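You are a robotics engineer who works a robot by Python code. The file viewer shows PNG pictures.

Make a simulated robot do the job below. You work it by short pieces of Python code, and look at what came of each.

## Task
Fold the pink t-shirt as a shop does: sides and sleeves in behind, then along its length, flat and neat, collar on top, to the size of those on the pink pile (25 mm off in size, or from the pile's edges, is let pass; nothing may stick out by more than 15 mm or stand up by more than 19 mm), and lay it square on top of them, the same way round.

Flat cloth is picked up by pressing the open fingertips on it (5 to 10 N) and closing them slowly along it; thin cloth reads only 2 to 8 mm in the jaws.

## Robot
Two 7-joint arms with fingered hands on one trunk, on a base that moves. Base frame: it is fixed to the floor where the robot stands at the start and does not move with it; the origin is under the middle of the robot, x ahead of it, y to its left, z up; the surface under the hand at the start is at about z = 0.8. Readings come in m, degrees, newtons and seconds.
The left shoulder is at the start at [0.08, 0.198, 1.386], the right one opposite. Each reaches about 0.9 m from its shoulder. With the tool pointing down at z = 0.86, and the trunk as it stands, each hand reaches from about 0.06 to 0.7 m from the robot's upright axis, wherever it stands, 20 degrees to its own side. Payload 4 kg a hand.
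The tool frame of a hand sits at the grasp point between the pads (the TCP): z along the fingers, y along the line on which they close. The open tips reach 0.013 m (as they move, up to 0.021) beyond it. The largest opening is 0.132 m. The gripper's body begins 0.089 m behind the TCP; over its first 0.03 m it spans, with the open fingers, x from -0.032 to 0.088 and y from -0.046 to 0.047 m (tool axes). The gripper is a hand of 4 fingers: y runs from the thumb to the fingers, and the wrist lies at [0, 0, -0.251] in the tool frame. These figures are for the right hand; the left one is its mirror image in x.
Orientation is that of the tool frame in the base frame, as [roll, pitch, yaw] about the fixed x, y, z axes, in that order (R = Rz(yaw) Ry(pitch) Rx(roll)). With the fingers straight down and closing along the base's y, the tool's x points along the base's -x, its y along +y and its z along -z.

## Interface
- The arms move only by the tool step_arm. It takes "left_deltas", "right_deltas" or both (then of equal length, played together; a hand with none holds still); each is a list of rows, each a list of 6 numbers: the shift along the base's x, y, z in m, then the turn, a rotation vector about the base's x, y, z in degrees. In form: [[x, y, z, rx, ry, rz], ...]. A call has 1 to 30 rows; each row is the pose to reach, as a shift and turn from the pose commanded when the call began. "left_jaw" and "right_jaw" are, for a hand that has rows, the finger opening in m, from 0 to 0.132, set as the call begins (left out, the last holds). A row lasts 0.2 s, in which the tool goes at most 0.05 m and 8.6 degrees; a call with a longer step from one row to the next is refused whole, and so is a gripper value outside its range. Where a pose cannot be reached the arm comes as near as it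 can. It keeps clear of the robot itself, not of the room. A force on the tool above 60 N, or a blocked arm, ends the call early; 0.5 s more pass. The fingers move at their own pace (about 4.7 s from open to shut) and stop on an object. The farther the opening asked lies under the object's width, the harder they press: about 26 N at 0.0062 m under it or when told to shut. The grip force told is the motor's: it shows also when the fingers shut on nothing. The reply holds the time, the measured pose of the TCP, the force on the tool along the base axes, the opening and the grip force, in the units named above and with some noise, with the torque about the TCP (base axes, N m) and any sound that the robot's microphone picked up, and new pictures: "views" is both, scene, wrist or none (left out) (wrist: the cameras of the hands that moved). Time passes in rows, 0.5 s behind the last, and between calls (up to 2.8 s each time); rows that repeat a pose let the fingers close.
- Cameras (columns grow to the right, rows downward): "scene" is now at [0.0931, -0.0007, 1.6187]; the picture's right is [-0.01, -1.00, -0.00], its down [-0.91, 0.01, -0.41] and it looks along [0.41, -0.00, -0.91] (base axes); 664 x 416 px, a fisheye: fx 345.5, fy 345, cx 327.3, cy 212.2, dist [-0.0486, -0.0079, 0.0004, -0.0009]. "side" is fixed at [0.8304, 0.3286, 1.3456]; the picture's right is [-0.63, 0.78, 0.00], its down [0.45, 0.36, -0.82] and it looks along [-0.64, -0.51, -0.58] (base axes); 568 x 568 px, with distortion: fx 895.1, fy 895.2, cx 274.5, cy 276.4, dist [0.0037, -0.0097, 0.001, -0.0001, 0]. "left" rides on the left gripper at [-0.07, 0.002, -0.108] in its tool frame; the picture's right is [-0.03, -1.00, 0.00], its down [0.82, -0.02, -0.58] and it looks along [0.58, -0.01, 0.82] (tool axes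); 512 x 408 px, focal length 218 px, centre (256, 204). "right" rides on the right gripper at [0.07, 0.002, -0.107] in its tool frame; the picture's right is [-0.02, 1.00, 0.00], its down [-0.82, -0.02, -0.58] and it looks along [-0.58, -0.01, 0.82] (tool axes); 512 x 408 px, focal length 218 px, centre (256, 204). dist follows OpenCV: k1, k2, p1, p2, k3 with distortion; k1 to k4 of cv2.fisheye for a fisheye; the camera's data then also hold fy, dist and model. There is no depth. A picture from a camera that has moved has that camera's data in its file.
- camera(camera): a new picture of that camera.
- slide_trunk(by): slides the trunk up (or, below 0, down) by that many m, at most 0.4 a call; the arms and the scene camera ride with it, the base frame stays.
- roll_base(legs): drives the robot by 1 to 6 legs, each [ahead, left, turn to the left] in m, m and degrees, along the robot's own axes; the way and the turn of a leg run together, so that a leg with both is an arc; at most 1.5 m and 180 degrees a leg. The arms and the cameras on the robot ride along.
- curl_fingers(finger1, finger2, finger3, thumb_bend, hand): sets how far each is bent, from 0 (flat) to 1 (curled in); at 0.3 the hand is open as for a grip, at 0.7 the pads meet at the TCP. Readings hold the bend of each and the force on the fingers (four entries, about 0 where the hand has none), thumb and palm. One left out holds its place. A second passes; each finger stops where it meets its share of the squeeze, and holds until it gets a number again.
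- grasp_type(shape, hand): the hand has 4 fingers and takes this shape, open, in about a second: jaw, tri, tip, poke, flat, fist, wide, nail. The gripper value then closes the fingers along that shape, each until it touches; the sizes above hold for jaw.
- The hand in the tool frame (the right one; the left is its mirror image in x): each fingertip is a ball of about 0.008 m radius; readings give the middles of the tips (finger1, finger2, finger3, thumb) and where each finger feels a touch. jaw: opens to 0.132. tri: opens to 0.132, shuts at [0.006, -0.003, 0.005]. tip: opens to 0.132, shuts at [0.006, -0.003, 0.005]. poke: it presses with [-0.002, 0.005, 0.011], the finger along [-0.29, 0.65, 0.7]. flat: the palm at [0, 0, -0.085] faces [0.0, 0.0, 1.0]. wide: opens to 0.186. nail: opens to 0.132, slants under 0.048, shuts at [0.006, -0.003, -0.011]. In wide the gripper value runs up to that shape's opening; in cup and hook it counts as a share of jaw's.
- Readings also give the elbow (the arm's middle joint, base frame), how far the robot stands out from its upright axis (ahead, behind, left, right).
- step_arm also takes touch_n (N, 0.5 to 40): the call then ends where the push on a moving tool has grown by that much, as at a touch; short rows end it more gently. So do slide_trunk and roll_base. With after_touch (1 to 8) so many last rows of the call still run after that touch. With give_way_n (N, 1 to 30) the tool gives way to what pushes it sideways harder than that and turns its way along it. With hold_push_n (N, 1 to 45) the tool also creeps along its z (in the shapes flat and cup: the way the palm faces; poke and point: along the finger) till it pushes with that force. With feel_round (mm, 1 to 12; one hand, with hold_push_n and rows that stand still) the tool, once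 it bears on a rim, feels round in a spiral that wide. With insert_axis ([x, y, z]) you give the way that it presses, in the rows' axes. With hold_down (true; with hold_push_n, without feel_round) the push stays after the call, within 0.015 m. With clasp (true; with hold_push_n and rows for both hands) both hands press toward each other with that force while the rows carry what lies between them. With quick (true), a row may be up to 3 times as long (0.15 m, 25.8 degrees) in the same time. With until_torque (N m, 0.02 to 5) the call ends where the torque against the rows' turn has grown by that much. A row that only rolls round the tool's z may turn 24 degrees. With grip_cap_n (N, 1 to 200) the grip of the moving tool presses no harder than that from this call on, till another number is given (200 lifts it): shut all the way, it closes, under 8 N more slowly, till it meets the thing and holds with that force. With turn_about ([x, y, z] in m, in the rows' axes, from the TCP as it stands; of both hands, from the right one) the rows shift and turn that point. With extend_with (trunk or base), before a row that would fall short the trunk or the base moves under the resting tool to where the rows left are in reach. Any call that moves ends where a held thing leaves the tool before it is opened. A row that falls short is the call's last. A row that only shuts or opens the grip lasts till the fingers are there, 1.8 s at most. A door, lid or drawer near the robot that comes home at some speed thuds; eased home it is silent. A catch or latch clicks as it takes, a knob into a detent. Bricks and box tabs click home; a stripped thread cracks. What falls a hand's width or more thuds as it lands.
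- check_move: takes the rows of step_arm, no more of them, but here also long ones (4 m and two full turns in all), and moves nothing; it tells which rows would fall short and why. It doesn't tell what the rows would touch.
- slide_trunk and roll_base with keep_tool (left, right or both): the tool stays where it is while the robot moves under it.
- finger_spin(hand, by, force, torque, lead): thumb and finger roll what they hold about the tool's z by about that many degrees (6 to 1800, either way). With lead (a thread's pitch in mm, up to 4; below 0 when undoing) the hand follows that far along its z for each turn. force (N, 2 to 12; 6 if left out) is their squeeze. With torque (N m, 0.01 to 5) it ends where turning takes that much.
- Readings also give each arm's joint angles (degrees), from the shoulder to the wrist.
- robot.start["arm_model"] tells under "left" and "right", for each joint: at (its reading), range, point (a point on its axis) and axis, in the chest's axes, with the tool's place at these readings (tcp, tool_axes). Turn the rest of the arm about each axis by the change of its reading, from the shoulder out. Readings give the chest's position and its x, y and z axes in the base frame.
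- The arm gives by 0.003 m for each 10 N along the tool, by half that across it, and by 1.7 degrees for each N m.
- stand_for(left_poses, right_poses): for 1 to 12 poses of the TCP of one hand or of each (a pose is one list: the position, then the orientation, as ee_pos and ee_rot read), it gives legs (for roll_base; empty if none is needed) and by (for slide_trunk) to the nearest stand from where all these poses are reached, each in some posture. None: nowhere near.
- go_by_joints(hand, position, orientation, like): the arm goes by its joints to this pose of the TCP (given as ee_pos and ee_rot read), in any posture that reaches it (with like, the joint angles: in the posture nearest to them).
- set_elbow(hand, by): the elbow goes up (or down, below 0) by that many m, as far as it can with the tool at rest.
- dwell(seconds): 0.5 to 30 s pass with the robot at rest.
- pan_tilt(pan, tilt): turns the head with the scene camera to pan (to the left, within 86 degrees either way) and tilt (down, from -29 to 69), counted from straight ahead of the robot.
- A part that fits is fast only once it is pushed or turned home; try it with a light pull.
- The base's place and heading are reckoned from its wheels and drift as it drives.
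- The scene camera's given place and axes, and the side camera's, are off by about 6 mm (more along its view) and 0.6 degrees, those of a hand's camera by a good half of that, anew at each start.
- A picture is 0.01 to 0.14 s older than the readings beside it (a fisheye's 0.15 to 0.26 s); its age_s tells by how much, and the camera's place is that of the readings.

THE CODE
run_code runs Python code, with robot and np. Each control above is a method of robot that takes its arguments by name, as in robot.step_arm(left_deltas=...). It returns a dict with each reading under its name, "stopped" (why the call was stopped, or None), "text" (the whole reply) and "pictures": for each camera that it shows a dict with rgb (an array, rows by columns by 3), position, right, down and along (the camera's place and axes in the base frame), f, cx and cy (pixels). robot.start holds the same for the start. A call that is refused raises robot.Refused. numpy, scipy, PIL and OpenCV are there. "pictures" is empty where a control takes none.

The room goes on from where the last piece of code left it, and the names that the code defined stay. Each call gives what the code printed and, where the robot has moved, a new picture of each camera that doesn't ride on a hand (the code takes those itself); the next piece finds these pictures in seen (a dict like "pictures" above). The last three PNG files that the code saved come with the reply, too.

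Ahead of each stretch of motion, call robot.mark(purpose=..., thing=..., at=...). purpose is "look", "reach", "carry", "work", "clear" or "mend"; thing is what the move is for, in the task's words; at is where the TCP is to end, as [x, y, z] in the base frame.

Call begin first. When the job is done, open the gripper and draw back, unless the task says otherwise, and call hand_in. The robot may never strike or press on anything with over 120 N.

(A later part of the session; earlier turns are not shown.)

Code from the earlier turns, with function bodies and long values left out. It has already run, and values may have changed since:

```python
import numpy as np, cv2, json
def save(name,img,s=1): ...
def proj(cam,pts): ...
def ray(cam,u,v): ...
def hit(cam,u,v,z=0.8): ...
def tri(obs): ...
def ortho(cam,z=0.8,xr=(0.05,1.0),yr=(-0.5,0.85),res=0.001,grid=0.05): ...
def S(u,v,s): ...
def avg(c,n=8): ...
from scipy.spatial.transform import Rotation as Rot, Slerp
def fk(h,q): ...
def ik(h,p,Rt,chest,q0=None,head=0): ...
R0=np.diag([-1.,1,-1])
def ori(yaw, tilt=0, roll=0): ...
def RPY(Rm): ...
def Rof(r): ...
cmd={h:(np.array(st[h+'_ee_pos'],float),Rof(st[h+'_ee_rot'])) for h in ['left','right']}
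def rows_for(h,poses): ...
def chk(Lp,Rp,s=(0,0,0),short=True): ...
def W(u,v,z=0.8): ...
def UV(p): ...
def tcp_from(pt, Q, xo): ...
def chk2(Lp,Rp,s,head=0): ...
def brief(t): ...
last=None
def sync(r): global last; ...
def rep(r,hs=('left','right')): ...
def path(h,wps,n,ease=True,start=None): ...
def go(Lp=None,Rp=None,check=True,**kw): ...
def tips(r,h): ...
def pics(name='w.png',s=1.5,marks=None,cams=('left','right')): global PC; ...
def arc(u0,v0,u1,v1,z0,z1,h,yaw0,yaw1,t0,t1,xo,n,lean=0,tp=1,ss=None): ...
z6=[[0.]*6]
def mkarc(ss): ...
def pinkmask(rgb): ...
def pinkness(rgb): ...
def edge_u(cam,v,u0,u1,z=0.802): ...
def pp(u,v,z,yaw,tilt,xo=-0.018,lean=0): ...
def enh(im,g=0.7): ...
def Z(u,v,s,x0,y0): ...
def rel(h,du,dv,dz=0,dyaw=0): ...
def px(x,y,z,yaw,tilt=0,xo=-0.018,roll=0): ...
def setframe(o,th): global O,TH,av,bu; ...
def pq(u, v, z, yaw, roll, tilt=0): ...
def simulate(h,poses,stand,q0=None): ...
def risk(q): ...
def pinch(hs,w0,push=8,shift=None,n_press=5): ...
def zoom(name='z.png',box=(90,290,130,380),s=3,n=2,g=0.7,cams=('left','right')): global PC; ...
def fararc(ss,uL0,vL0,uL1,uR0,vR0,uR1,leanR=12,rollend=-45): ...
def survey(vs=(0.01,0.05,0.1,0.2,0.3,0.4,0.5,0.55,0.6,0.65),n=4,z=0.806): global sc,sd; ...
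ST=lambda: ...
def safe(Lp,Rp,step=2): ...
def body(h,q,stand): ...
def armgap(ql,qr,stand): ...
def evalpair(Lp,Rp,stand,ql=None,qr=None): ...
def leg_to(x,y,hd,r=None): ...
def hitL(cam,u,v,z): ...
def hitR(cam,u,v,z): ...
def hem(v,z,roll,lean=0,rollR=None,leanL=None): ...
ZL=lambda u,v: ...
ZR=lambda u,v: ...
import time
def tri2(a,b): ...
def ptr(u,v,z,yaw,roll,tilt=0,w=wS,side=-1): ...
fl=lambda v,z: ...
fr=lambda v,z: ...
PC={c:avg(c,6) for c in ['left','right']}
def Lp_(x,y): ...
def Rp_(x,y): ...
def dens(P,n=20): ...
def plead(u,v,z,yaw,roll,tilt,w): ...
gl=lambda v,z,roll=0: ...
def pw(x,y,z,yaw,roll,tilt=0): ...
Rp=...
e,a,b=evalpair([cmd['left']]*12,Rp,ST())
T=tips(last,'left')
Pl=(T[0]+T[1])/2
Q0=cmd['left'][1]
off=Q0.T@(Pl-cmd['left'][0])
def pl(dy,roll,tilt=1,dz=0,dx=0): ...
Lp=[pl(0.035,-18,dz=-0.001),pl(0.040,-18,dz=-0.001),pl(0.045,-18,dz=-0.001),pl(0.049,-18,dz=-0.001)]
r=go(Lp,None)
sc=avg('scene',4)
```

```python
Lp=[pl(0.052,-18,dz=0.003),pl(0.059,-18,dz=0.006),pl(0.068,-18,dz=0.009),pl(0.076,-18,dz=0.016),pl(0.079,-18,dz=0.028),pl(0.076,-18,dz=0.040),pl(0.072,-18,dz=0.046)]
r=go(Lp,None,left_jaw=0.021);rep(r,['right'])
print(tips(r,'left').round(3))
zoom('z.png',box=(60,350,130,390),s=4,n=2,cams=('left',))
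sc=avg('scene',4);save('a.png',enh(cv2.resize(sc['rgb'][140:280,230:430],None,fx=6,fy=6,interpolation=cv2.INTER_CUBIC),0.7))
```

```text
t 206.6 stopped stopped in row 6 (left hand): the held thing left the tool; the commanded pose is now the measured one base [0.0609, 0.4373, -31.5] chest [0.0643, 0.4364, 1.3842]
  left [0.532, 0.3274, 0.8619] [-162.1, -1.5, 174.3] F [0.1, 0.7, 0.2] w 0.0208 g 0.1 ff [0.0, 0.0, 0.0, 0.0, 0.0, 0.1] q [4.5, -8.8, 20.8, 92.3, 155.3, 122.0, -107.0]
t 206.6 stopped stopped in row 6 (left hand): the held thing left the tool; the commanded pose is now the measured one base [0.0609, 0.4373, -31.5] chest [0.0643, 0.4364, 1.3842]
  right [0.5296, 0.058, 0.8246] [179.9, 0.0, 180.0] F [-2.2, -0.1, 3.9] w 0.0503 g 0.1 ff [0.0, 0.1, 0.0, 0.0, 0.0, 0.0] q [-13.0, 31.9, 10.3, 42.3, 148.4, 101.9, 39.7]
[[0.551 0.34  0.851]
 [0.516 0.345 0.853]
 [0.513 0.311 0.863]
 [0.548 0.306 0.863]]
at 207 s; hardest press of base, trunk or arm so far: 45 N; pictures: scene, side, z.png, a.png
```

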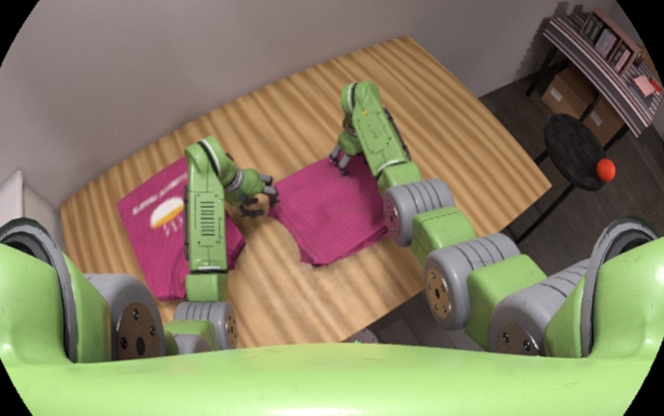

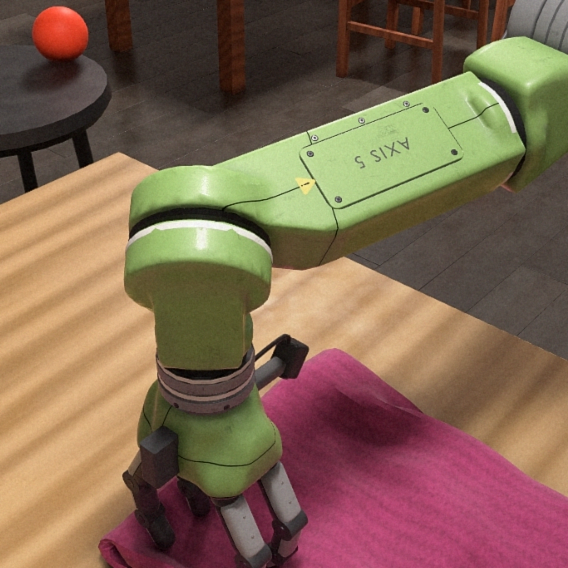

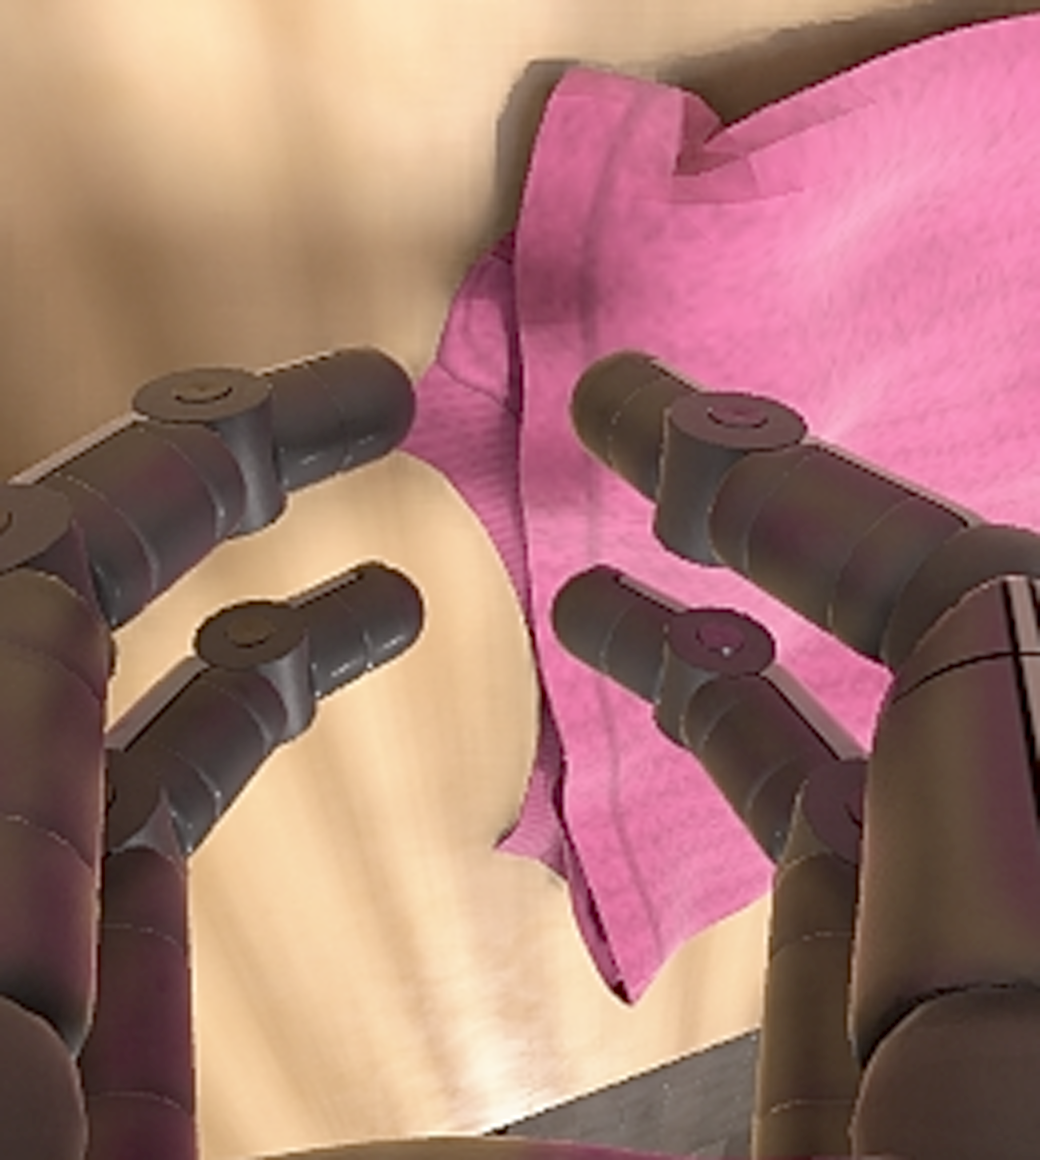

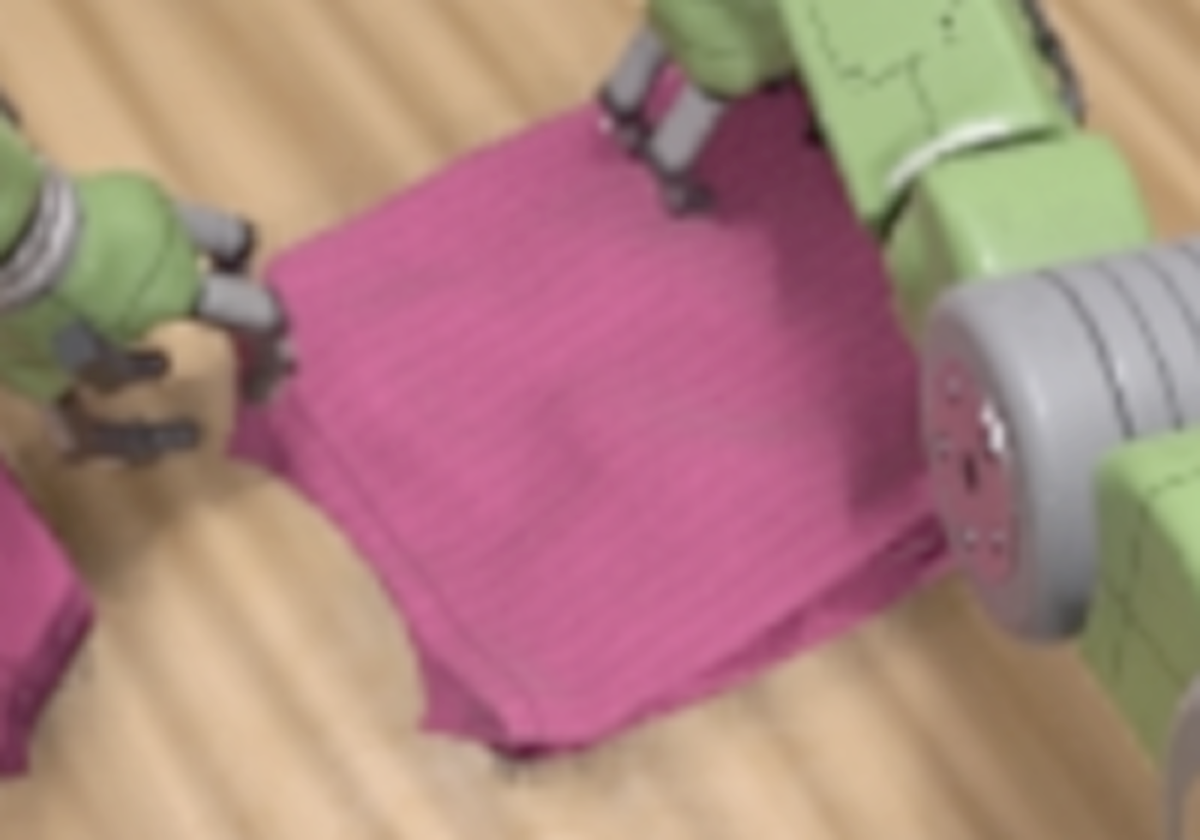

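```python
Lc=PC['left']
def l4(x,y): u,v=S(x,y,4); return (Lc,u+130,v+60)
def s6(x,y): u,v=S(x,y,6); return (sc,u+230,v+140)
print('near collar tip',tri([l4(497,848),s6(422,727)]))
print('far collar tip',tri([l4(385,450),s6(228,455)]))
print('near hem corner',tri([l4(632,1000),s6(515,738)]))
print('far hem corner',tri([l4(570,70),s6(268,262)]))
save('a.png',ortho(sc,0.812,(0.2,0.75),(-0.15,0.5),0.0006))
sd=avg('side',4);save('b.png',sd['rgb'],2)
save('c.png',Lc['rgb'],2.5)
```

```text
near collar tip (array([0.3737, 0.3217, 0.805 ]), [0.00041406624428497006, 0.0004140662442851391])
far collar tip (array([0.5207, 0.3339, 0.8089]), [0.0023106534053796146, 0.002310653405379631])
near hem corner (array([0.3392, 0.2955, 0.8471]), [0.0009768466631550343, 0.0009768466631550046])
far hem corner (array([0.5868, 0.2844, 0.813 ]), [0.012613342122672967, 0.012613342122672901])
at 207 s; hardest press of base, trunk or arm so far: 45 N; pictures: a.png, b.png, c.png
```

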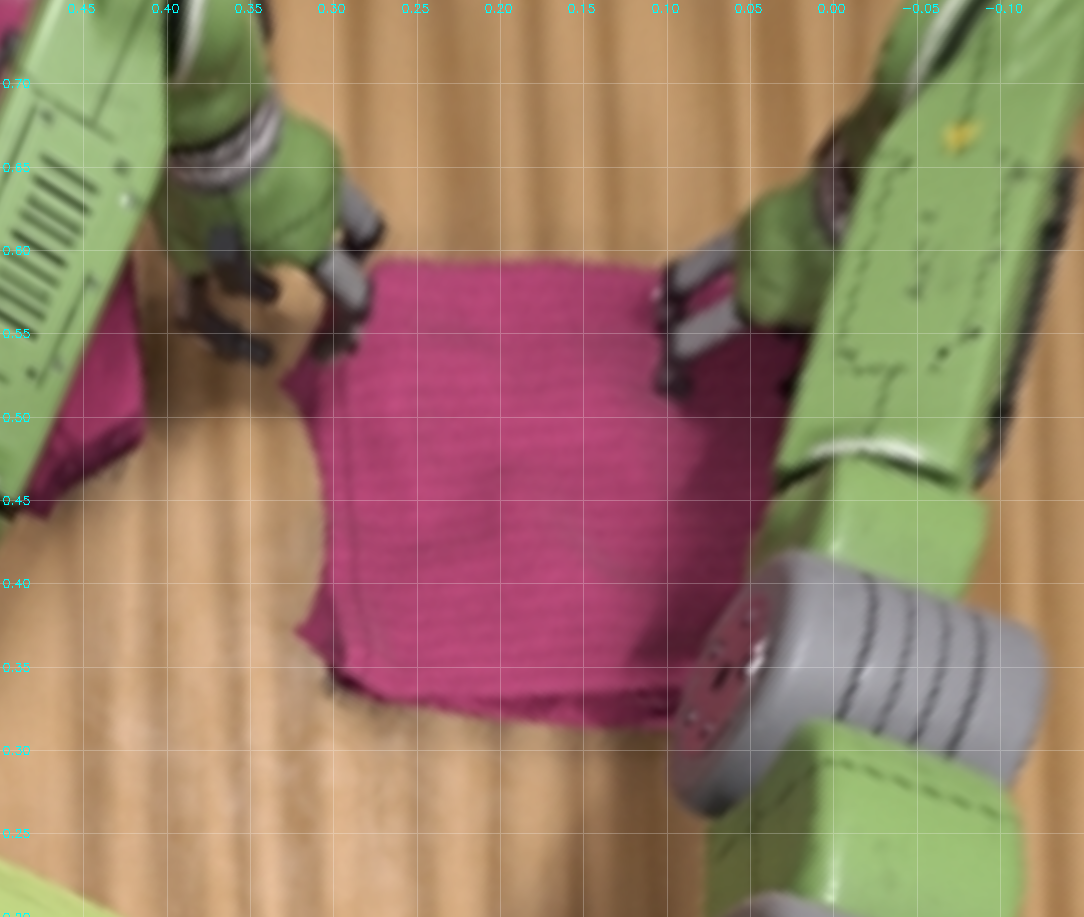

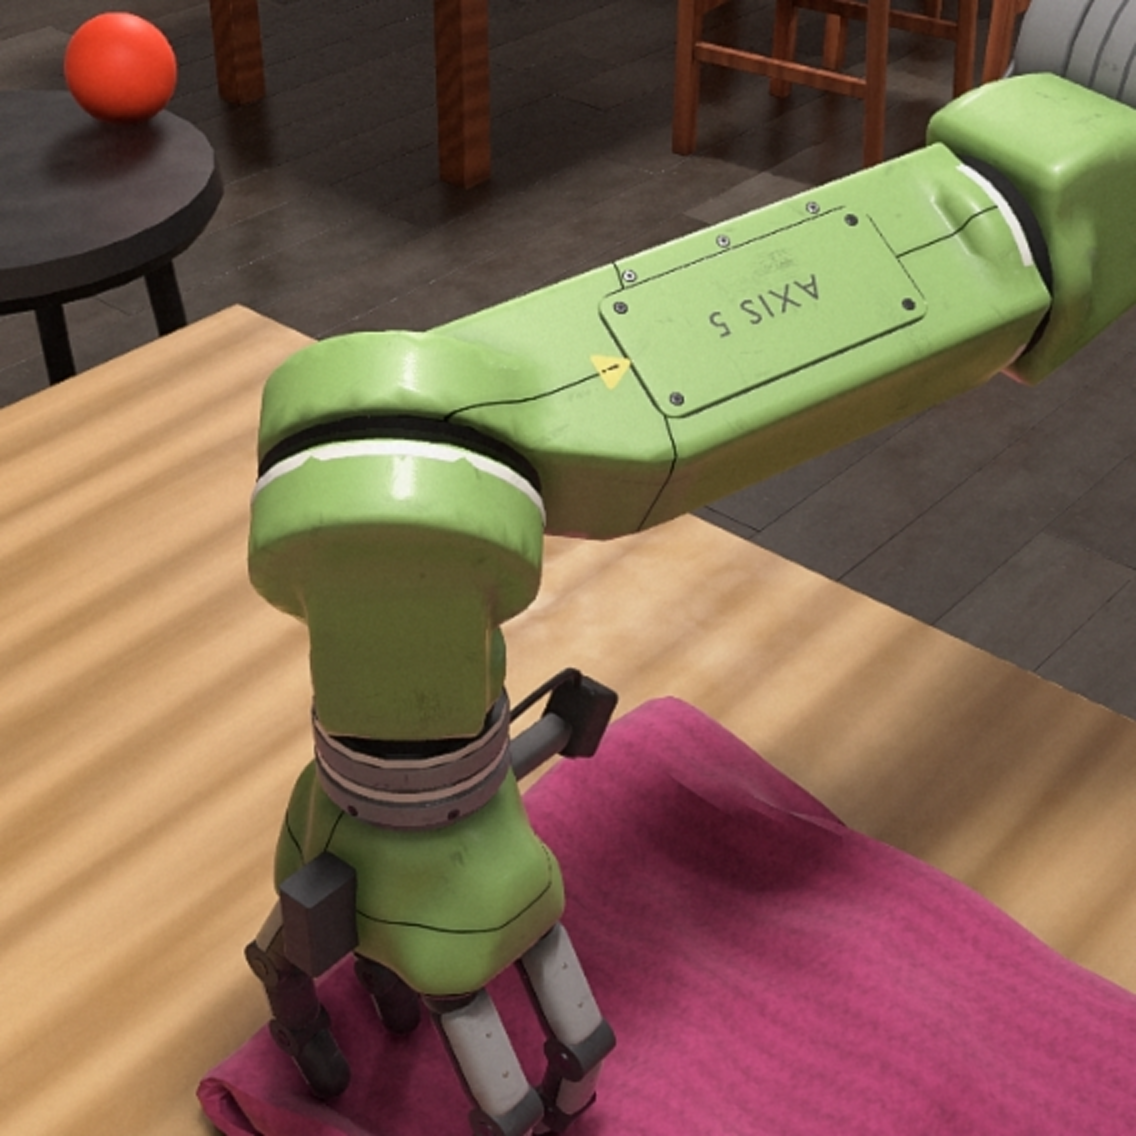

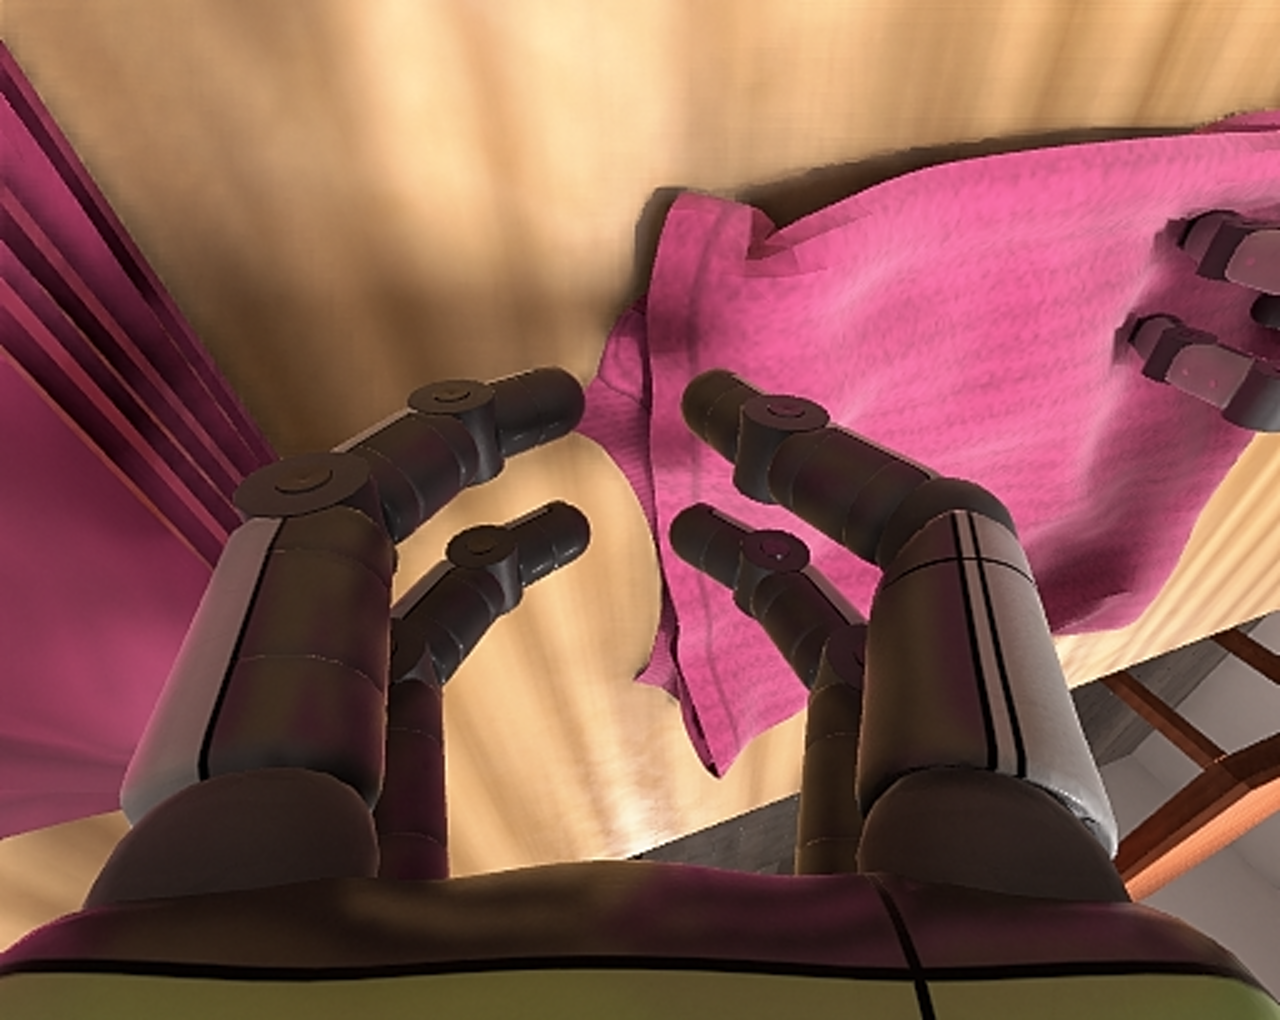

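```python
Rz=lambda a: Rot.from_euler('z',a,degrees=True).as_matrix()
Rx=lambda a: Rot.from_euler('x',a,degrees=True).as_matrix()
Ry=lambda a: Rot.from_euler('y',a,degrees=True).as_matrix()
def oriP(phi,roll,tilt,y0): return Rz(phi)@Rx(roll)@Ry(tilt)@Rz(y0)@R0
def pair(c,phi,roll,half=0.103,y0=(180,180),tl=0):
    # c: middle between both pinch centres; left at -u, right at +u
    out=[]
    for s,yy in [(-1,y0[0]),(1,y0[1])]:
        Q=oriP(phi,roll,s*tl,yy);p=np.array(c,float)+Rz(phi)@np.array([s*half,0,0])
        out.append((tcp_from(p,Q,0.0),Q))
    return out
def bestik(h,p,Q,stand,n=12):
    bx,by,hd,dz=stand;ch=np.array([bx,by,1.386+dz]);res=[]
    base=np.array(last[h+'_joint angles'])
    for q7 in [-130,-40,50,140]:
        q0=np.array([-10,10,20,75,135,120,q7],float)
        q,e,a=ik(h,p,Q,ch,q0,hd);res.append((e+a*3,q))
    res.sort(key=lambda x:x[0]);return res[0]
for y0 in [(180,180),(0,0)]:
    stand=(0.02,-0.15,25,0)
    P=pair((0.452,0.0,0.815),1.3,14,y0=y0)
    P2=pair((0.78,0.56,0.865),-87,0,y0=y0)
    for i,h in enumerate(['left','right']):
        e,q=bestik(h,*P[i],stand);e2,q2=bestik(h,*P2[i],(0.15,0.55,2,-0.1))
        print(y0,h,round(e,1),q.round(),round(e2,1),q2.round())
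rep(last)
```

```text
(180, 180) left 0.0 [-45.  -6.  19.  83. 122. 127.  64.] 0.0 [-11.  36.  16.  52. 131. 132. -37.]
(180, 180) right 0.0 [ -7.  14.  11.  68. 160. 103. -92.] 0.0 [ -8.  36.  17.  52. 131. 132. -41.]
(0, 0) left 0.0 [ -45.   -6.   19.   83.  122.  127. -116.] 0.0 [-11.  36.  16.  52. 131. 132. 143.]
(0, 0) right 0.0 [ -7.  13.  13.  67. 160. 103.  88.] 0.0 [ -8.  36.  17.  52. 131. 132. 139.]
t 206.6 stopped stopped in row 6 (left hand): the held thing left the tool; the commanded pose is now the measured one base [0.0609, 0.4373, -31.5] chest [0.0643, 0.4364, 1.3842]
  left [0.532, 0.3274, 0.8619] [-162.1, -1.5, 174.3] F [0.1, 0.7, 0.2] w 0.0208 g 0.1 ff [0.0, 0.0, 0.0, 0.0, 0.0, 0.1] q [4.5, -8.8, 20.8, 92.3, 155.3, 122.0, -107.0]
  right [0.5296, 0.058, 0.8246] [179.9, 0.0, 180.0] F [-2.2, -0.1, 3.9] w 0.0503 g 0.1 ff [0.0, 0.1, 0.0, 0.0, 0.0, 0.0] q [-13.0, 31.9, 10.3, 42.3, 148.4, 101.9, 39.7]
at 207 s; hardest press of base, trunk or arm so far: 45 N; pictures: none, as the robot has not moved
```

```python
def fta(h,q):
    p,Q,pts=fk(h,q);f=pts[5]-pts[3];f/=np.linalg.norm(f);return np.degrees(np.arccos(f@Q[:,2]))
def evalseq(seq,stand,ql=(-45,-6,19,83,122,127,64),qr=(-7,14,11,68,150,103,-92)):
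    a=simulate('left',[s[0] for s in seq],stand,ql);b=simulate('right',[s[1] for s in seq],stand,qr)
    E=max(max(x[1]+2*x[2],y[1]+2*y[2]) for x,y in zip(a,b));RK=max(max(risk(x[0]),risk(y[0])) for x,y in zip(a,b))
    G=min(armgap(x[0],y[0],stand) for x,y in zip(a,b));F=max(max(fta('left',x[0]),fta('right',y[0])) for x,y in zip(a,b))
    J=max(max(abs(x[0][4]),abs(y[0][4]),abs(x[0][5]),abs(y[0][5])) for x,y in zip(a,b))
    return E,RK*1000,G*1000,F,J,a,b
seq=[pair((0.452,-0.005,0.815),1.3,14,tl=1),pair((0.452,0.01,0.825),1.3,-5,tl=1),pair((0.452,0.012,0.825),1.3,-22,tl=1),pair((0.44,0.04,0.92),0,-5,tl=1)]
t0=time.time()
for bx,by in [(0.06,-0.05),(0.03,-0.12),(0.0,-0.18),(0.06,-0.13),(0.10,-0.10),(-0.03,-0.1)]:
    for hd in [15,25,35,45]:
        o=evalseq(seq,(bx,by,hd,0.0));print(bx,by,hd,np.round(o[:5],0),'leg %.2f'%np.hypot(bx-0.18,by+0.45))
print(time.time()-t0)
```

```text
0.06 -0.05 15 [  2.  -0. -47. 109. 163.] leg 0.42
0.06 -0.05 25 [  1.   1. -52. 109. 163.] leg 0.42
0.06 -0.05 35 [  0.   8. -62. 109. 163.] leg 0.42
0.06 -0.05 45 [  1.  22. -77. 109. 163.] leg 0.42
0.03 -0.12 15 [  4.  -0. -26. 105. 162.] leg 0.36
0.03 -0.12 25 [  0.  -0. -29. 105. 162.] leg 0.36
0.03 -0.12 35 [  0.  -0. -35. 106. 162.] leg 0.36
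0.03 -0.12 45 [  0.   5. -46. 107. 163.] leg 0.36
0.0 -0.18 15 [ 42.  -0. -15. 107. 163.] leg 0.32
0.0 -0.18 25 [ 20.  -0. -15. 107. 162.] leg 0.32
0.0 -0.18 35 [  0.  -0. -19. 108. 160.] leg 0.32
0.0 -0.18 45 [  0.  -0. -27. 104. 162.] leg 0.32
0.06 -0.13 15 [  0.  -0. -15. 105. 161.] leg 0.34
0.06 -0.13 25 [  0.  -0. -17. 105. 161.] leg 0.34
0.06 -0.13 35 [  0.   1. -22. 107. 161.] leg 0.34
0.06 -0.13 45 [  0.   8. -33. 108. 161.] leg 0.34
0.1 -0.1 15 [  0.  -0. -16. 108. 163.] leg 0.36
0.1 -0.1 25 [  0.  -0. -18. 107. 163.] leg 0.36
0.1 -0.1 35 [  0.   4. -26. 109. 163.] leg 0.36
0.1 -0.1 45 [  0.  18. -39. 109. 162.] leg 0.36
-0.03 -0.1 15 [ 22.  -0. -44. 104. 163.] leg 0.41
-0.03 -0.1 25 [  0.  -0. -50. 106. 163.] leg 0.41
-0.03 -0.1 35 [  2.  -0. -57. 107. 163.] leg 0.41
-0.03 -0.1 45 [  6.  -0. -68. 105. 163.] leg 0.41
10.517451524734497
at 207 s; hardest press of base, trunk or arm so far: 45 N; pictures: none, as the robot has not moved
```

```python
def mkseq(tl,r0=14,r1=-22,c=(0.452,0.0),half=0.105):
    return [pair((c[0],c[1]-0.005,0.815),1.3,r0,half,tl=tl),pair((c[0],c[1]+0.01,0.825),1.3,-5,half,tl=tl),pair((c[0],c[1]+0.012,0.825),1.3,r1,half,tl=tl),pair((c[0]-0.01,c[1]+0.04,0.92),0,-5,half,tl=tl)]
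for tl in [4,7]:
  for st in [(0.06,-0.13,15,0),(0.06,-0.13,15,0.04),(0.06,-0.13,15,-0.08),(0.12,-0.11,10,0),(0.12,-0.11,20,0),(0.12,-0.11,0,0),(0.12,-0.11,10,0.04)]:
    o=evalseq(mkseq(tl),st);print(tl,st,np.round(o[:5],0),[round(armgap(x[0],y[0],st)*1000) for x,y in zip(o[5],o[6])],o[5][2][0].round(),o[6][2][0].round())
```

```text
4 (0.06, -0.13, 15, 0) [  2.  -0.  -5. 106. 163.] [-5, 30, 60, 46] [ -9. -16.  -3. 117. 163. 117.  50.] [-32.  60. -12.  19. 136. 103. -73.]
4 (0.06, -0.13, 15, 0.04) [ 16.  -0.  -5. 101. 163.] [-5, 33, 48, 43] [-12.  -9. -12. 114. 163. 112.  53.] [-32.  57. -12.  19. 139.  95. -69.]
4 (0.06, -0.13, 15, -0.08) [  0.  -0.   7. 109. 156.] [7, 34, 48, 52] [ -9. -31.  29. 112. 153. 134.  44.] [-32.  38.  14.  38. 114. 139. -99.]
4 (0.12, -0.11, 10, 0) [  8.  -0.   4. 105. 163.] [4, 38, 46, 57] [ -9. -23. -12. 131. 163. 113.  55.] [-40.  34.   6.  42. 124. 126. -86.]
4 (0.12, -0.11, 20, 0) [  5.  -0.   4. 108. 163.] [4, 41, 52, 61] [-20. -17. -12. 127. 163. 114.  57.] [-31.  21.  14.  52. 118. 135. -92.]
4 (0.12, -0.11, 0, 0) [ 11.   8.   1. 101. 163.] [1, 35, 50, 50] [  6. -29. -12. 134. 163. 114.  49.] [-48.  60. -12.  19. 136. 104. -72.]
4 (0.12, -0.11, 10, 0.04) [ 19.  -0.   3. 100. 163.] [3, 39, 37, 53] [-12. -21. -12. 124. 163. 108.  59.] [-40.  44.  -4.  31. 134. 109. -74.]
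7 (0.06, -0.13, 15, 0) [  8.  -0.   3. 105. 163.] [3, 43, 70, 60] [-10. -12. -12. 123. 163. 115.  52.] [-31.  60. -12.  19. 137. 104. -74.]
7 (0.06, -0.13, 15, 0.04) [ 22.  -0.   8.  97. 163.] [8, 48, 59, 58] [-13. -11. -12. 116. 163. 109.  56.] [-31.  57. -12.  19. 141.  96. -70.]
7 (0.06, -0.13, 15, -0.08) [  0.  -0.   4. 109. 157.] [4, 45, 64, 67] [ -9. -32.  26. 116. 157. 129.  47.] [-31.  42.  11.  34. 117. 138. -98.]
7 (0.12, -0.11, 10, 0) [ 14.  -0.  10. 106. 163.] [10, 52, 56, 73] [-12. -25. -12. 132. 163. 110.  60.] [-39.  38.   4.  38. 127. 125. -85.]
7 (0.12, -0.11, 20, 0) [ 10.  -0.   7. 108. 163.] [7, 54, 62, 77] [-22. -19. -12. 129. 163. 111.  60.] [-29.  24.  13.  49. 120. 136. -93.]
7 (0.12, -0.11, 0, 0) [ 18.   5.   9. 101. 163.] [9, 48, 57, 66] [  4. -30. -12. 135. 163. 111.  53.] [-47.  60. -12.  19. 137. 105. -74.]
7 (0.12, -0.11, 10, 0.04) [ 24.  -0.  15. 100. 163.] [15, 53, 55, 69] [-16. -23. -12. 125. 163. 103.  65.] [-39.  56. -12.  19. 140. 101. -70.]
at 207 s; hardest press of base, trunk or arm so far: 45 N; pictures: none, as the robot has not moved
```

```python
def tocur(pose,stand):
    bx,by,hd,dz=stand;cx,cy,ch,cz=ST();p,Q=pose
    R=Rz(ch-hd);return (R@(np.array(p)-[bx,by,dz])+np.array([cx,cy,cz]),R@Q)
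st=(0,0,0,0)
print('rows: dz of TCP (trunk 0); cols: ahead; cell: smallest feasible roll..largest')
for z in [1.30,1.24,1.18,1.12,1.06,1.0,0.95,0.90,0.865]:
    row=[]
    for x in [0.28,0.34,0.40,0.48,0.56,0.62,0.66,0.70]:
        ok=[];q0=np.array([-10,0,30,90,130,130,-40.])
        for roll in range(-10,81,10):
            P=pair((x,0,z),-90,roll,0.105)[0]
            q,e,a=ik('left',*P,np.array([0.003,0,1.386]),q0,0)
            if e+2*a<1 and fta('left',q)<=117 and risk(q)<0.006: ok.append(roll)
        row.append('%3d..%-3d'%(min(ok),max(ok)) if ok else '   --   ')
    print('%.3f'%z,' '.join(row))
```

```text
rows: dz of TCP (trunk 0); cols: ahead; cell: smallest feasible roll..largest
1.300    --     60..80   50..80   50..80   40..80   10..80    0..80    0..80 
1.240    --     40..80   40..80   40..80   30..80   10..80  -10..80    0..80 
1.180  50..50   30..80   30..80   30..80    0..80    0..80  -10..80    0..80 
1.120  30..60   20..80   20..80   20..80  -10..80  -10..80  -10..80    0..80 
1.060  20..60   10..80   10..80    0..80  -10..80  -10..80  -10..80    0..80 
1.000   0..60    0..80  -10..80  -10..80  -10..80  -10..80  -10..80    0..80 
0.950 -10..60  -10..80  -10..80  -10..80  -10..80  -10..80    0..80   10..80 
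0.900 -10..60  -10..80  -10..80  -10..80  -10..80  -10..80    0..80   10..80 
0.865 -10..60  -10..80  -10..80  -10..80  -10..80  -10..80    0..80   10..80
at 207 s; hardest press of base, trunk or arm so far: 45 N; pictures: none, as the robot has not moved
```

```python
sync(robot.dwell(seconds=0.5)) if False else None
def pw2(x,y,z,yaw,roll=0,tilt=0):
    Q=oriP(0,roll,tilt,yaw);return (tcp_from((x,y,z),Q,0.0),Q)
Lp=path('left',[pw2(0.47,0.315,0.888,30,-10),pw2(0.385,0.275,0.885,72,-2),pw2(0.362,0.265,0.862,90),pw2(0.361,0.271,0.826,90)],18)
Rp=path('right',[pw2(0.53,0.058,0.86,3),pw2(0.535,0.06,0.905,40,0,2),pw2(0.54,0.065,0.925,85,0,3)],18)
e,a,b=evalpair(Lp[1::2],Rp[1::2],ST());print(e,a[-1][0].round(),b[-1][0].round())
print(brief(chk(Lp,Rp)))
stand=(0.06,-0.13,15,0)
for st in [(0.06,-0.13,15,0),(0.06,-0.13,15,-0.05),(0.04,-0.14,20,-0.03),(0.08,-0.125,15,-0.05),(0.06,-0.135,20,-0.05)]:
    o=evalseq(mkseq(3,10,-22),st);print(st,np.round(o[:5],0),[round(armgap(x[0],y[0],st)*1000) for x,y in zip(o[5],o[6])],o[5][2][0].round(),o[6][2][0].round())
```

```text
['e0/0 r1/-0 g180', 'e0/0 r-1/-0 g169', 'e0/0 r-5/-0 g150', 'e0/0 r-11/-0 g118', 'e0/0 r-17/-0 g80', 'e0/0 r-19/-0 g45', 'e0/0 r-18/-0 g18', 'e0/0 r-16/-0 g16', 'e0/0 r-16/-0 g35'] [-35.  -9.  11. 101. 134. 128.  21.] [-14.  28.  33.  35. 137. 123. -55.]
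every row is in reach
(0.06, -0.13, 15, 0) [  0.  -0.  -2. 104. 163.] [-2, 25, 55, 41] [ -9. -23.  13. 107. 163. 117.  50.] [-32.  60. -12.  19. 135. 103. -72.]
(0.06, -0.13, 15, -0.05) [  0.  -0.   4. 108. 156.] [4, 27, 43, 45] [ -9. -28.  22. 110. 156. 129.  46.] [-32.  41.   7.  37. 120. 129. -91.]
(0.04, -0.14, 20, -0.03) [  0.  -0.  -1. 107. 158.] [-1, 24, 43, 42] [-14. -20.  20. 102. 158. 125.  46.] [-27.  46.   1.  33. 126. 121. -85.]
(0.08, -0.125, 15, -0.05) [  0.  -0.   8. 108. 157.] [8, 31, 46, 49] [-10. -31.  22. 114. 157. 127.  47.] [-33.  34.  13.  42. 116. 136. -95.]
(0.06, -0.135, 20, -0.05) [  0.  -0.   6. 108. 156.] [6, 29, 44, 48] [-14. -24.  23. 107. 156. 130.  45.] [-28.  35.  12.  42. 117. 135. -95.]
at 207 s; hardest press of base, trunk or arm so far: 45 N; pictures: scene, side
```

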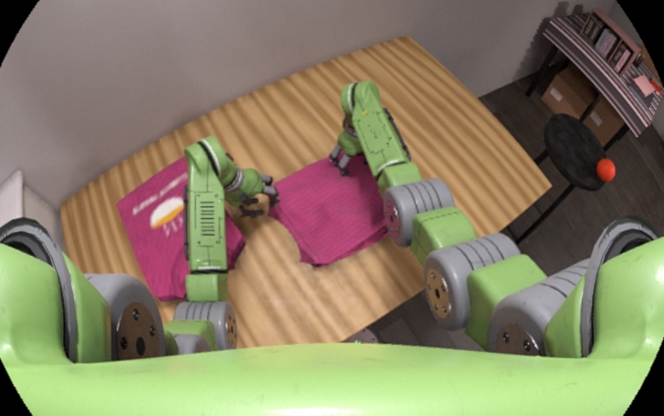

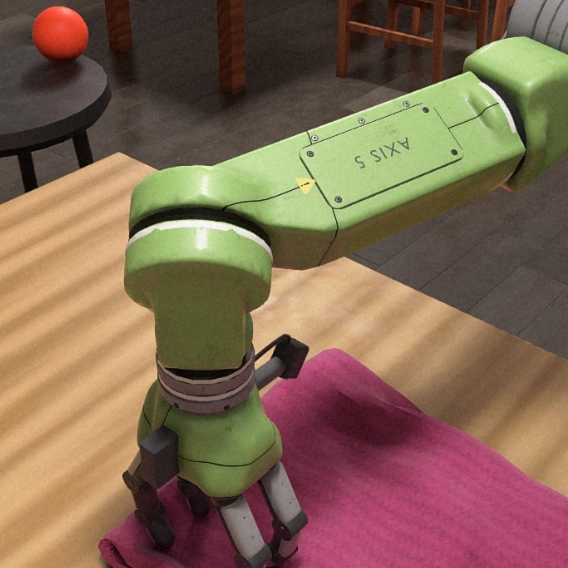

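```python
Lp=path('left',[pw2(0.47,0.315,0.888,30,-10),pw2(0.385,0.275,0.885,72,-2),pw2(0.362,0.265,0.862,90),pw2(0.361,0.271,0.822,90)],19)
Rp=path('right',[pw2(0.5297,0.058,0.85,0),pw2(0.535,0.058,0.905,40,0,2),pw2(0.54,0.06,0.925,85,0,3)],19)
print(np.array(rows_for('right',Rp[:5])).round(4))
print(np.array([p for p,Q in Lp[-6:]]).round(4))
robot.mark(purpose='work',thing='pat the near hem corner of the pink t-shirt flat',at=list(map(float,Lp[-1][0])))
r=go(Lp,Rp)
print(tips(r,'left').round(3))
pics('w.png',1.5)
```

```text
[[ 0.0003  0.      0.0086 -0.0258  0.0517  0.0258]
 [ 0.0007  0.      0.0196 -0.0599  0.1201  0.0599]
 [ 0.0012 -0.      0.0321 -0.0971  0.2082  0.2731]
 [ 0.0018 -0.      0.0446 -0.0344  0.3955  4.2529]
 [ 0.0024 -0.0001  0.056   0.0369  0.6076  8.7664]]
[[0.3767 0.2704 0.8885]
 [0.3683 0.2661 0.8834]
 [0.3631 0.2647 0.8728]
 [0.3611 0.2661 0.8571]
 [0.3608 0.2687 0.8406]
 [0.361  0.271  0.827 ]]
t 211.0 stopped None base [0.0609, 0.4373, -31.5] chest [0.0644, 0.4359, 1.3842]
  left [0.3607, 0.2711, 0.8276] [179.9, 0.2, -90.3] F [0.4, 1.0, 1.6] w 0.0208 g 0.0 ff [0.0, 0.0, 0.0, 0.0, 0.0, 0.0] q [-35.1, -9.4, 10.6, 100.8, 134.3, 127.9, 20.8]
  right [0.5408, 0.0597, 0.9294] [177.2, -0.4, -95.0] F [-1.0, -0.9, -0.9] w 0.0485 g 0.0 ff [0.0, 0.0, 0.0, 0.0, 0.0, 0.1] q [-14.1, 28.3, 31.9, 36.2, 136.5, 122.7, -55.2]
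[[0.344 0.289 0.822]
 [0.342 0.254 0.823]
 [0.378 0.253 0.823]
 [0.38  0.289 0.823]]
at 211 s; hardest press of base, trunk or arm so far: 45 N; pictures: scene, side, w.png
```

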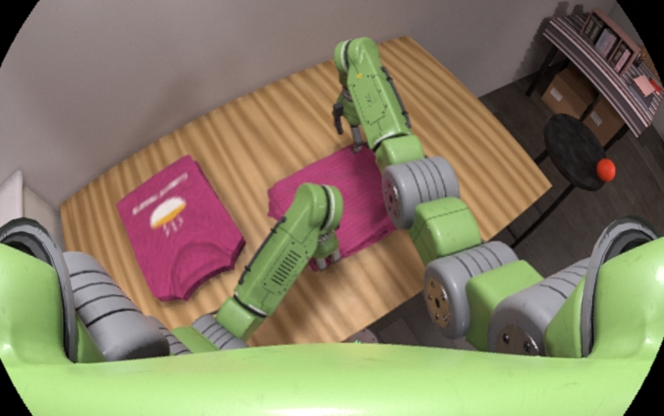

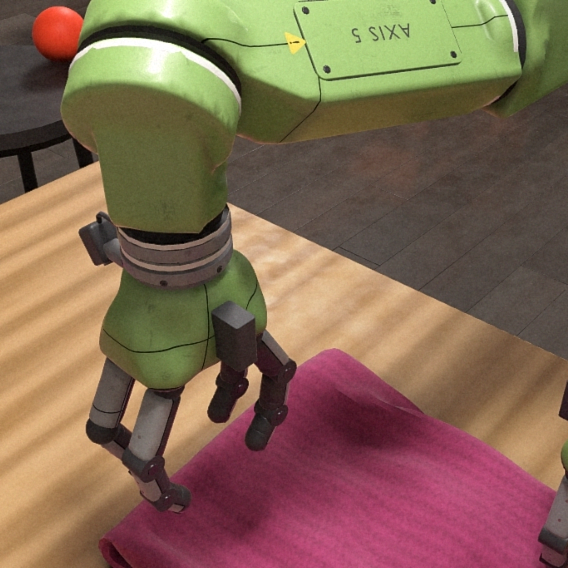

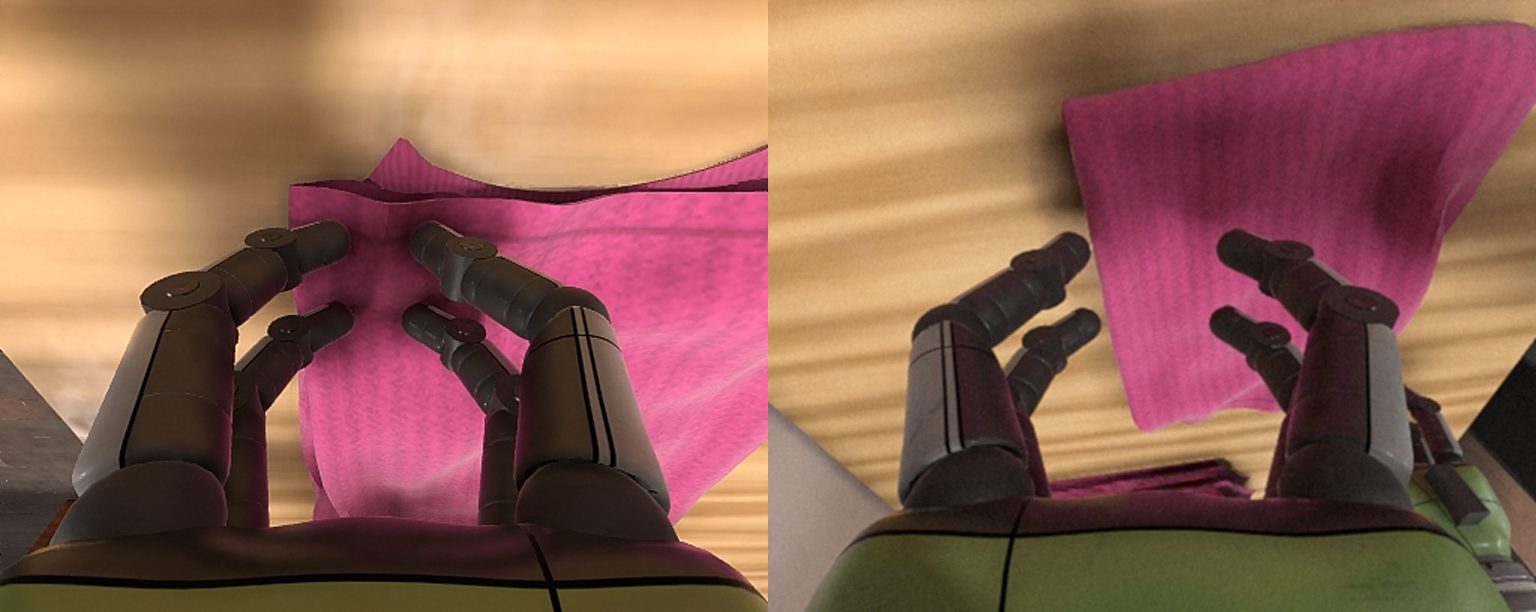

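```python
stand=(0.07,-0.13,17,0)
H=pair((0.452,0.005,0.935),1.3,0,0.107,tl=3)
Lh,Rh=[tocur(p,(0.07,-0.13,17,ST()[3])) for p in H]
print(Lh[0],Rh[0],Rot.from_matrix(Lh[1]).as_euler('xyz',degrees=True))
Lp=path('left',[pw2(0.361,0.271,0.86,90),Lh],12)
Rp=path('right',[Rh],12)
e,a,b=evalpair(Lp[1::2],Rp[1::2],ST());print(e,a[-1][0].round(),b[-1][0].round())
print(np.array(rows_for('left',Lp[:4])).round(4))
print(brief(chk(Lp,Rp)))
print(leg_to(0.07,-0.13,17))
sc=avg('scene',4);print('stool',hit(sc,575,150,0.6),hit(sc,575,150,0.75))
```

```text
[0.3458 0.318  0.94  ] [0.4915 0.1606 0.94  ] [180.   -3.  -47.2]
['e0/0 r-18/-0 g23', 'e0/0 r-22/-0 g9', 'e0/0 r-29/-0 g9', 'e0/0 r-35/-0 g17', 'e0/0 r-38/-0 g24', 'e0/0 r-40/-0 g27'] [-35. -25.  28. 117. 106. 163.  36.] [ -22.    3.   56.   43.  133.  132. -100.]
[[ 0.0001 -0.0002  0.0109  0.      0.      0.    ]
 [ 0.0001 -0.0003  0.0264  0.      0.      0.    ]
 [-0.0001  0.0003  0.0442 -0.1005 -0.0394  1.5045]
 [-0.0008  0.0023  0.0617 -0.4248 -0.1665  6.3576]]
every row is in reach
[0.08307815373890295, -0.5787405895962223, 48.5]
stool [ 0.1814 -0.9964  0.6   ] [ 0.1757 -0.7924  0.75  ]
at 211 s; hardest press of base, trunk or arm so far: 45 N; pictures: scene, side
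```

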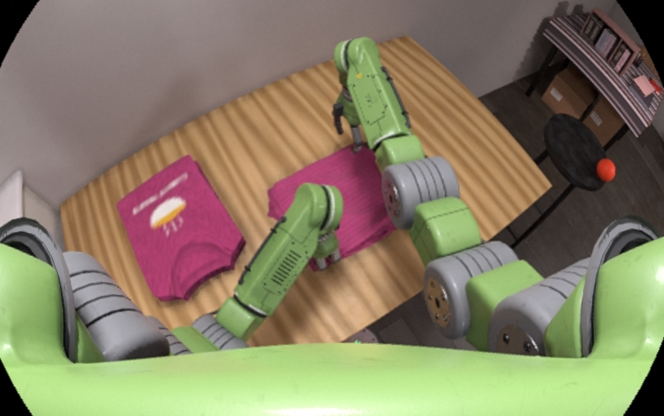

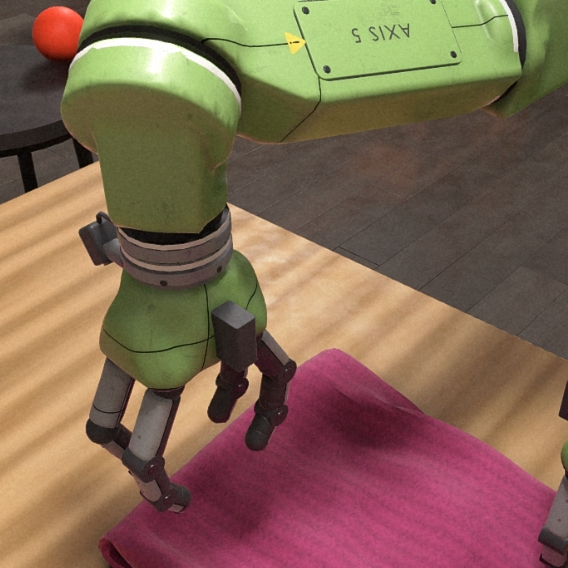

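```python
H=pair((0.452,0.0,0.925),1.3,0,0.112,tl=3)
Lh,Rh=[tocur(p,(0.07,-0.13,17,ST()[3])) for p in H]
Lp=path('left',[pw2(0.361,0.271,0.86,90),Lh],12)
Rp=path('right',[Rh],12)
robot.mark(purpose='reach',thing='folded end of the pink t-shirt',at=list(map(float,H[0][0])))
r=go(Lp,Rp,right_jaw=0.031)
pics('w0.png',1.5)
r=robot.roll_base(legs=[leg_to(0.07,-0.13,17)]);sync(r);rep(r)
pics('w.png',1.5)
```

```text
t 214.3 stopped None base [0.0609, 0.4373, -31.5] chest [0.0639, 0.4365, 1.3879]
  left [0.3384, 0.318, 0.9302] [179.9, -2.7, -47.3] F [0.5, 2.1, 1.4] w 0.0208 g 0.1 ff [0.1, 0.1, 0.0, 0.1, 0.1, 0.0] q [-36.4, -22.5, 22.0, 119.7, 109.9, 158.3, 41.2]
  right [0.4915, 0.1537, 0.9298] [179.8, 3.2, -47.2] F [-0.5, -0.6, -1.2] w 0.0297 g 0.0 ff [0.1, 0.0, 0.0, 0.1, 0.1, 0.0] q [-21.8, 4.6, 52.4, 43.8, 134.8, 130.0, -99.3]
t 217.6 stopped None base [0.0715, -0.1317, 15.6] chest [0.0746, -0.1333, 1.3879]
  left [0.3475, -0.0122, 0.9299] [-179.9, -2.7, -0.2] F [-0.5, 0.9, 0.1] w 0.0208 g 0.0 ff [0.1, 0.1, 0.0, 0.0, 0.0, 0.0] q [-36.5, -22.4, 21.8, 119.8, 110.0, 158.1, 41.4]
  right [0.5722, -0.0114, 0.9297] [-180.0, 3.2, -0.2] F [-0.1, -1.0, 0.0] w 0.0297 g 0.0 ff [0.0, 0.0, 0.0, 0.0, 0.0, 0.1] q [-21.8, 4.6, 52.4, 43.9, 134.8, 130.0, -99.2]
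at 218 s; hardest press of base, trunk or arm so far: 45 N; pictures: scene, side, w0.png, w.png
```

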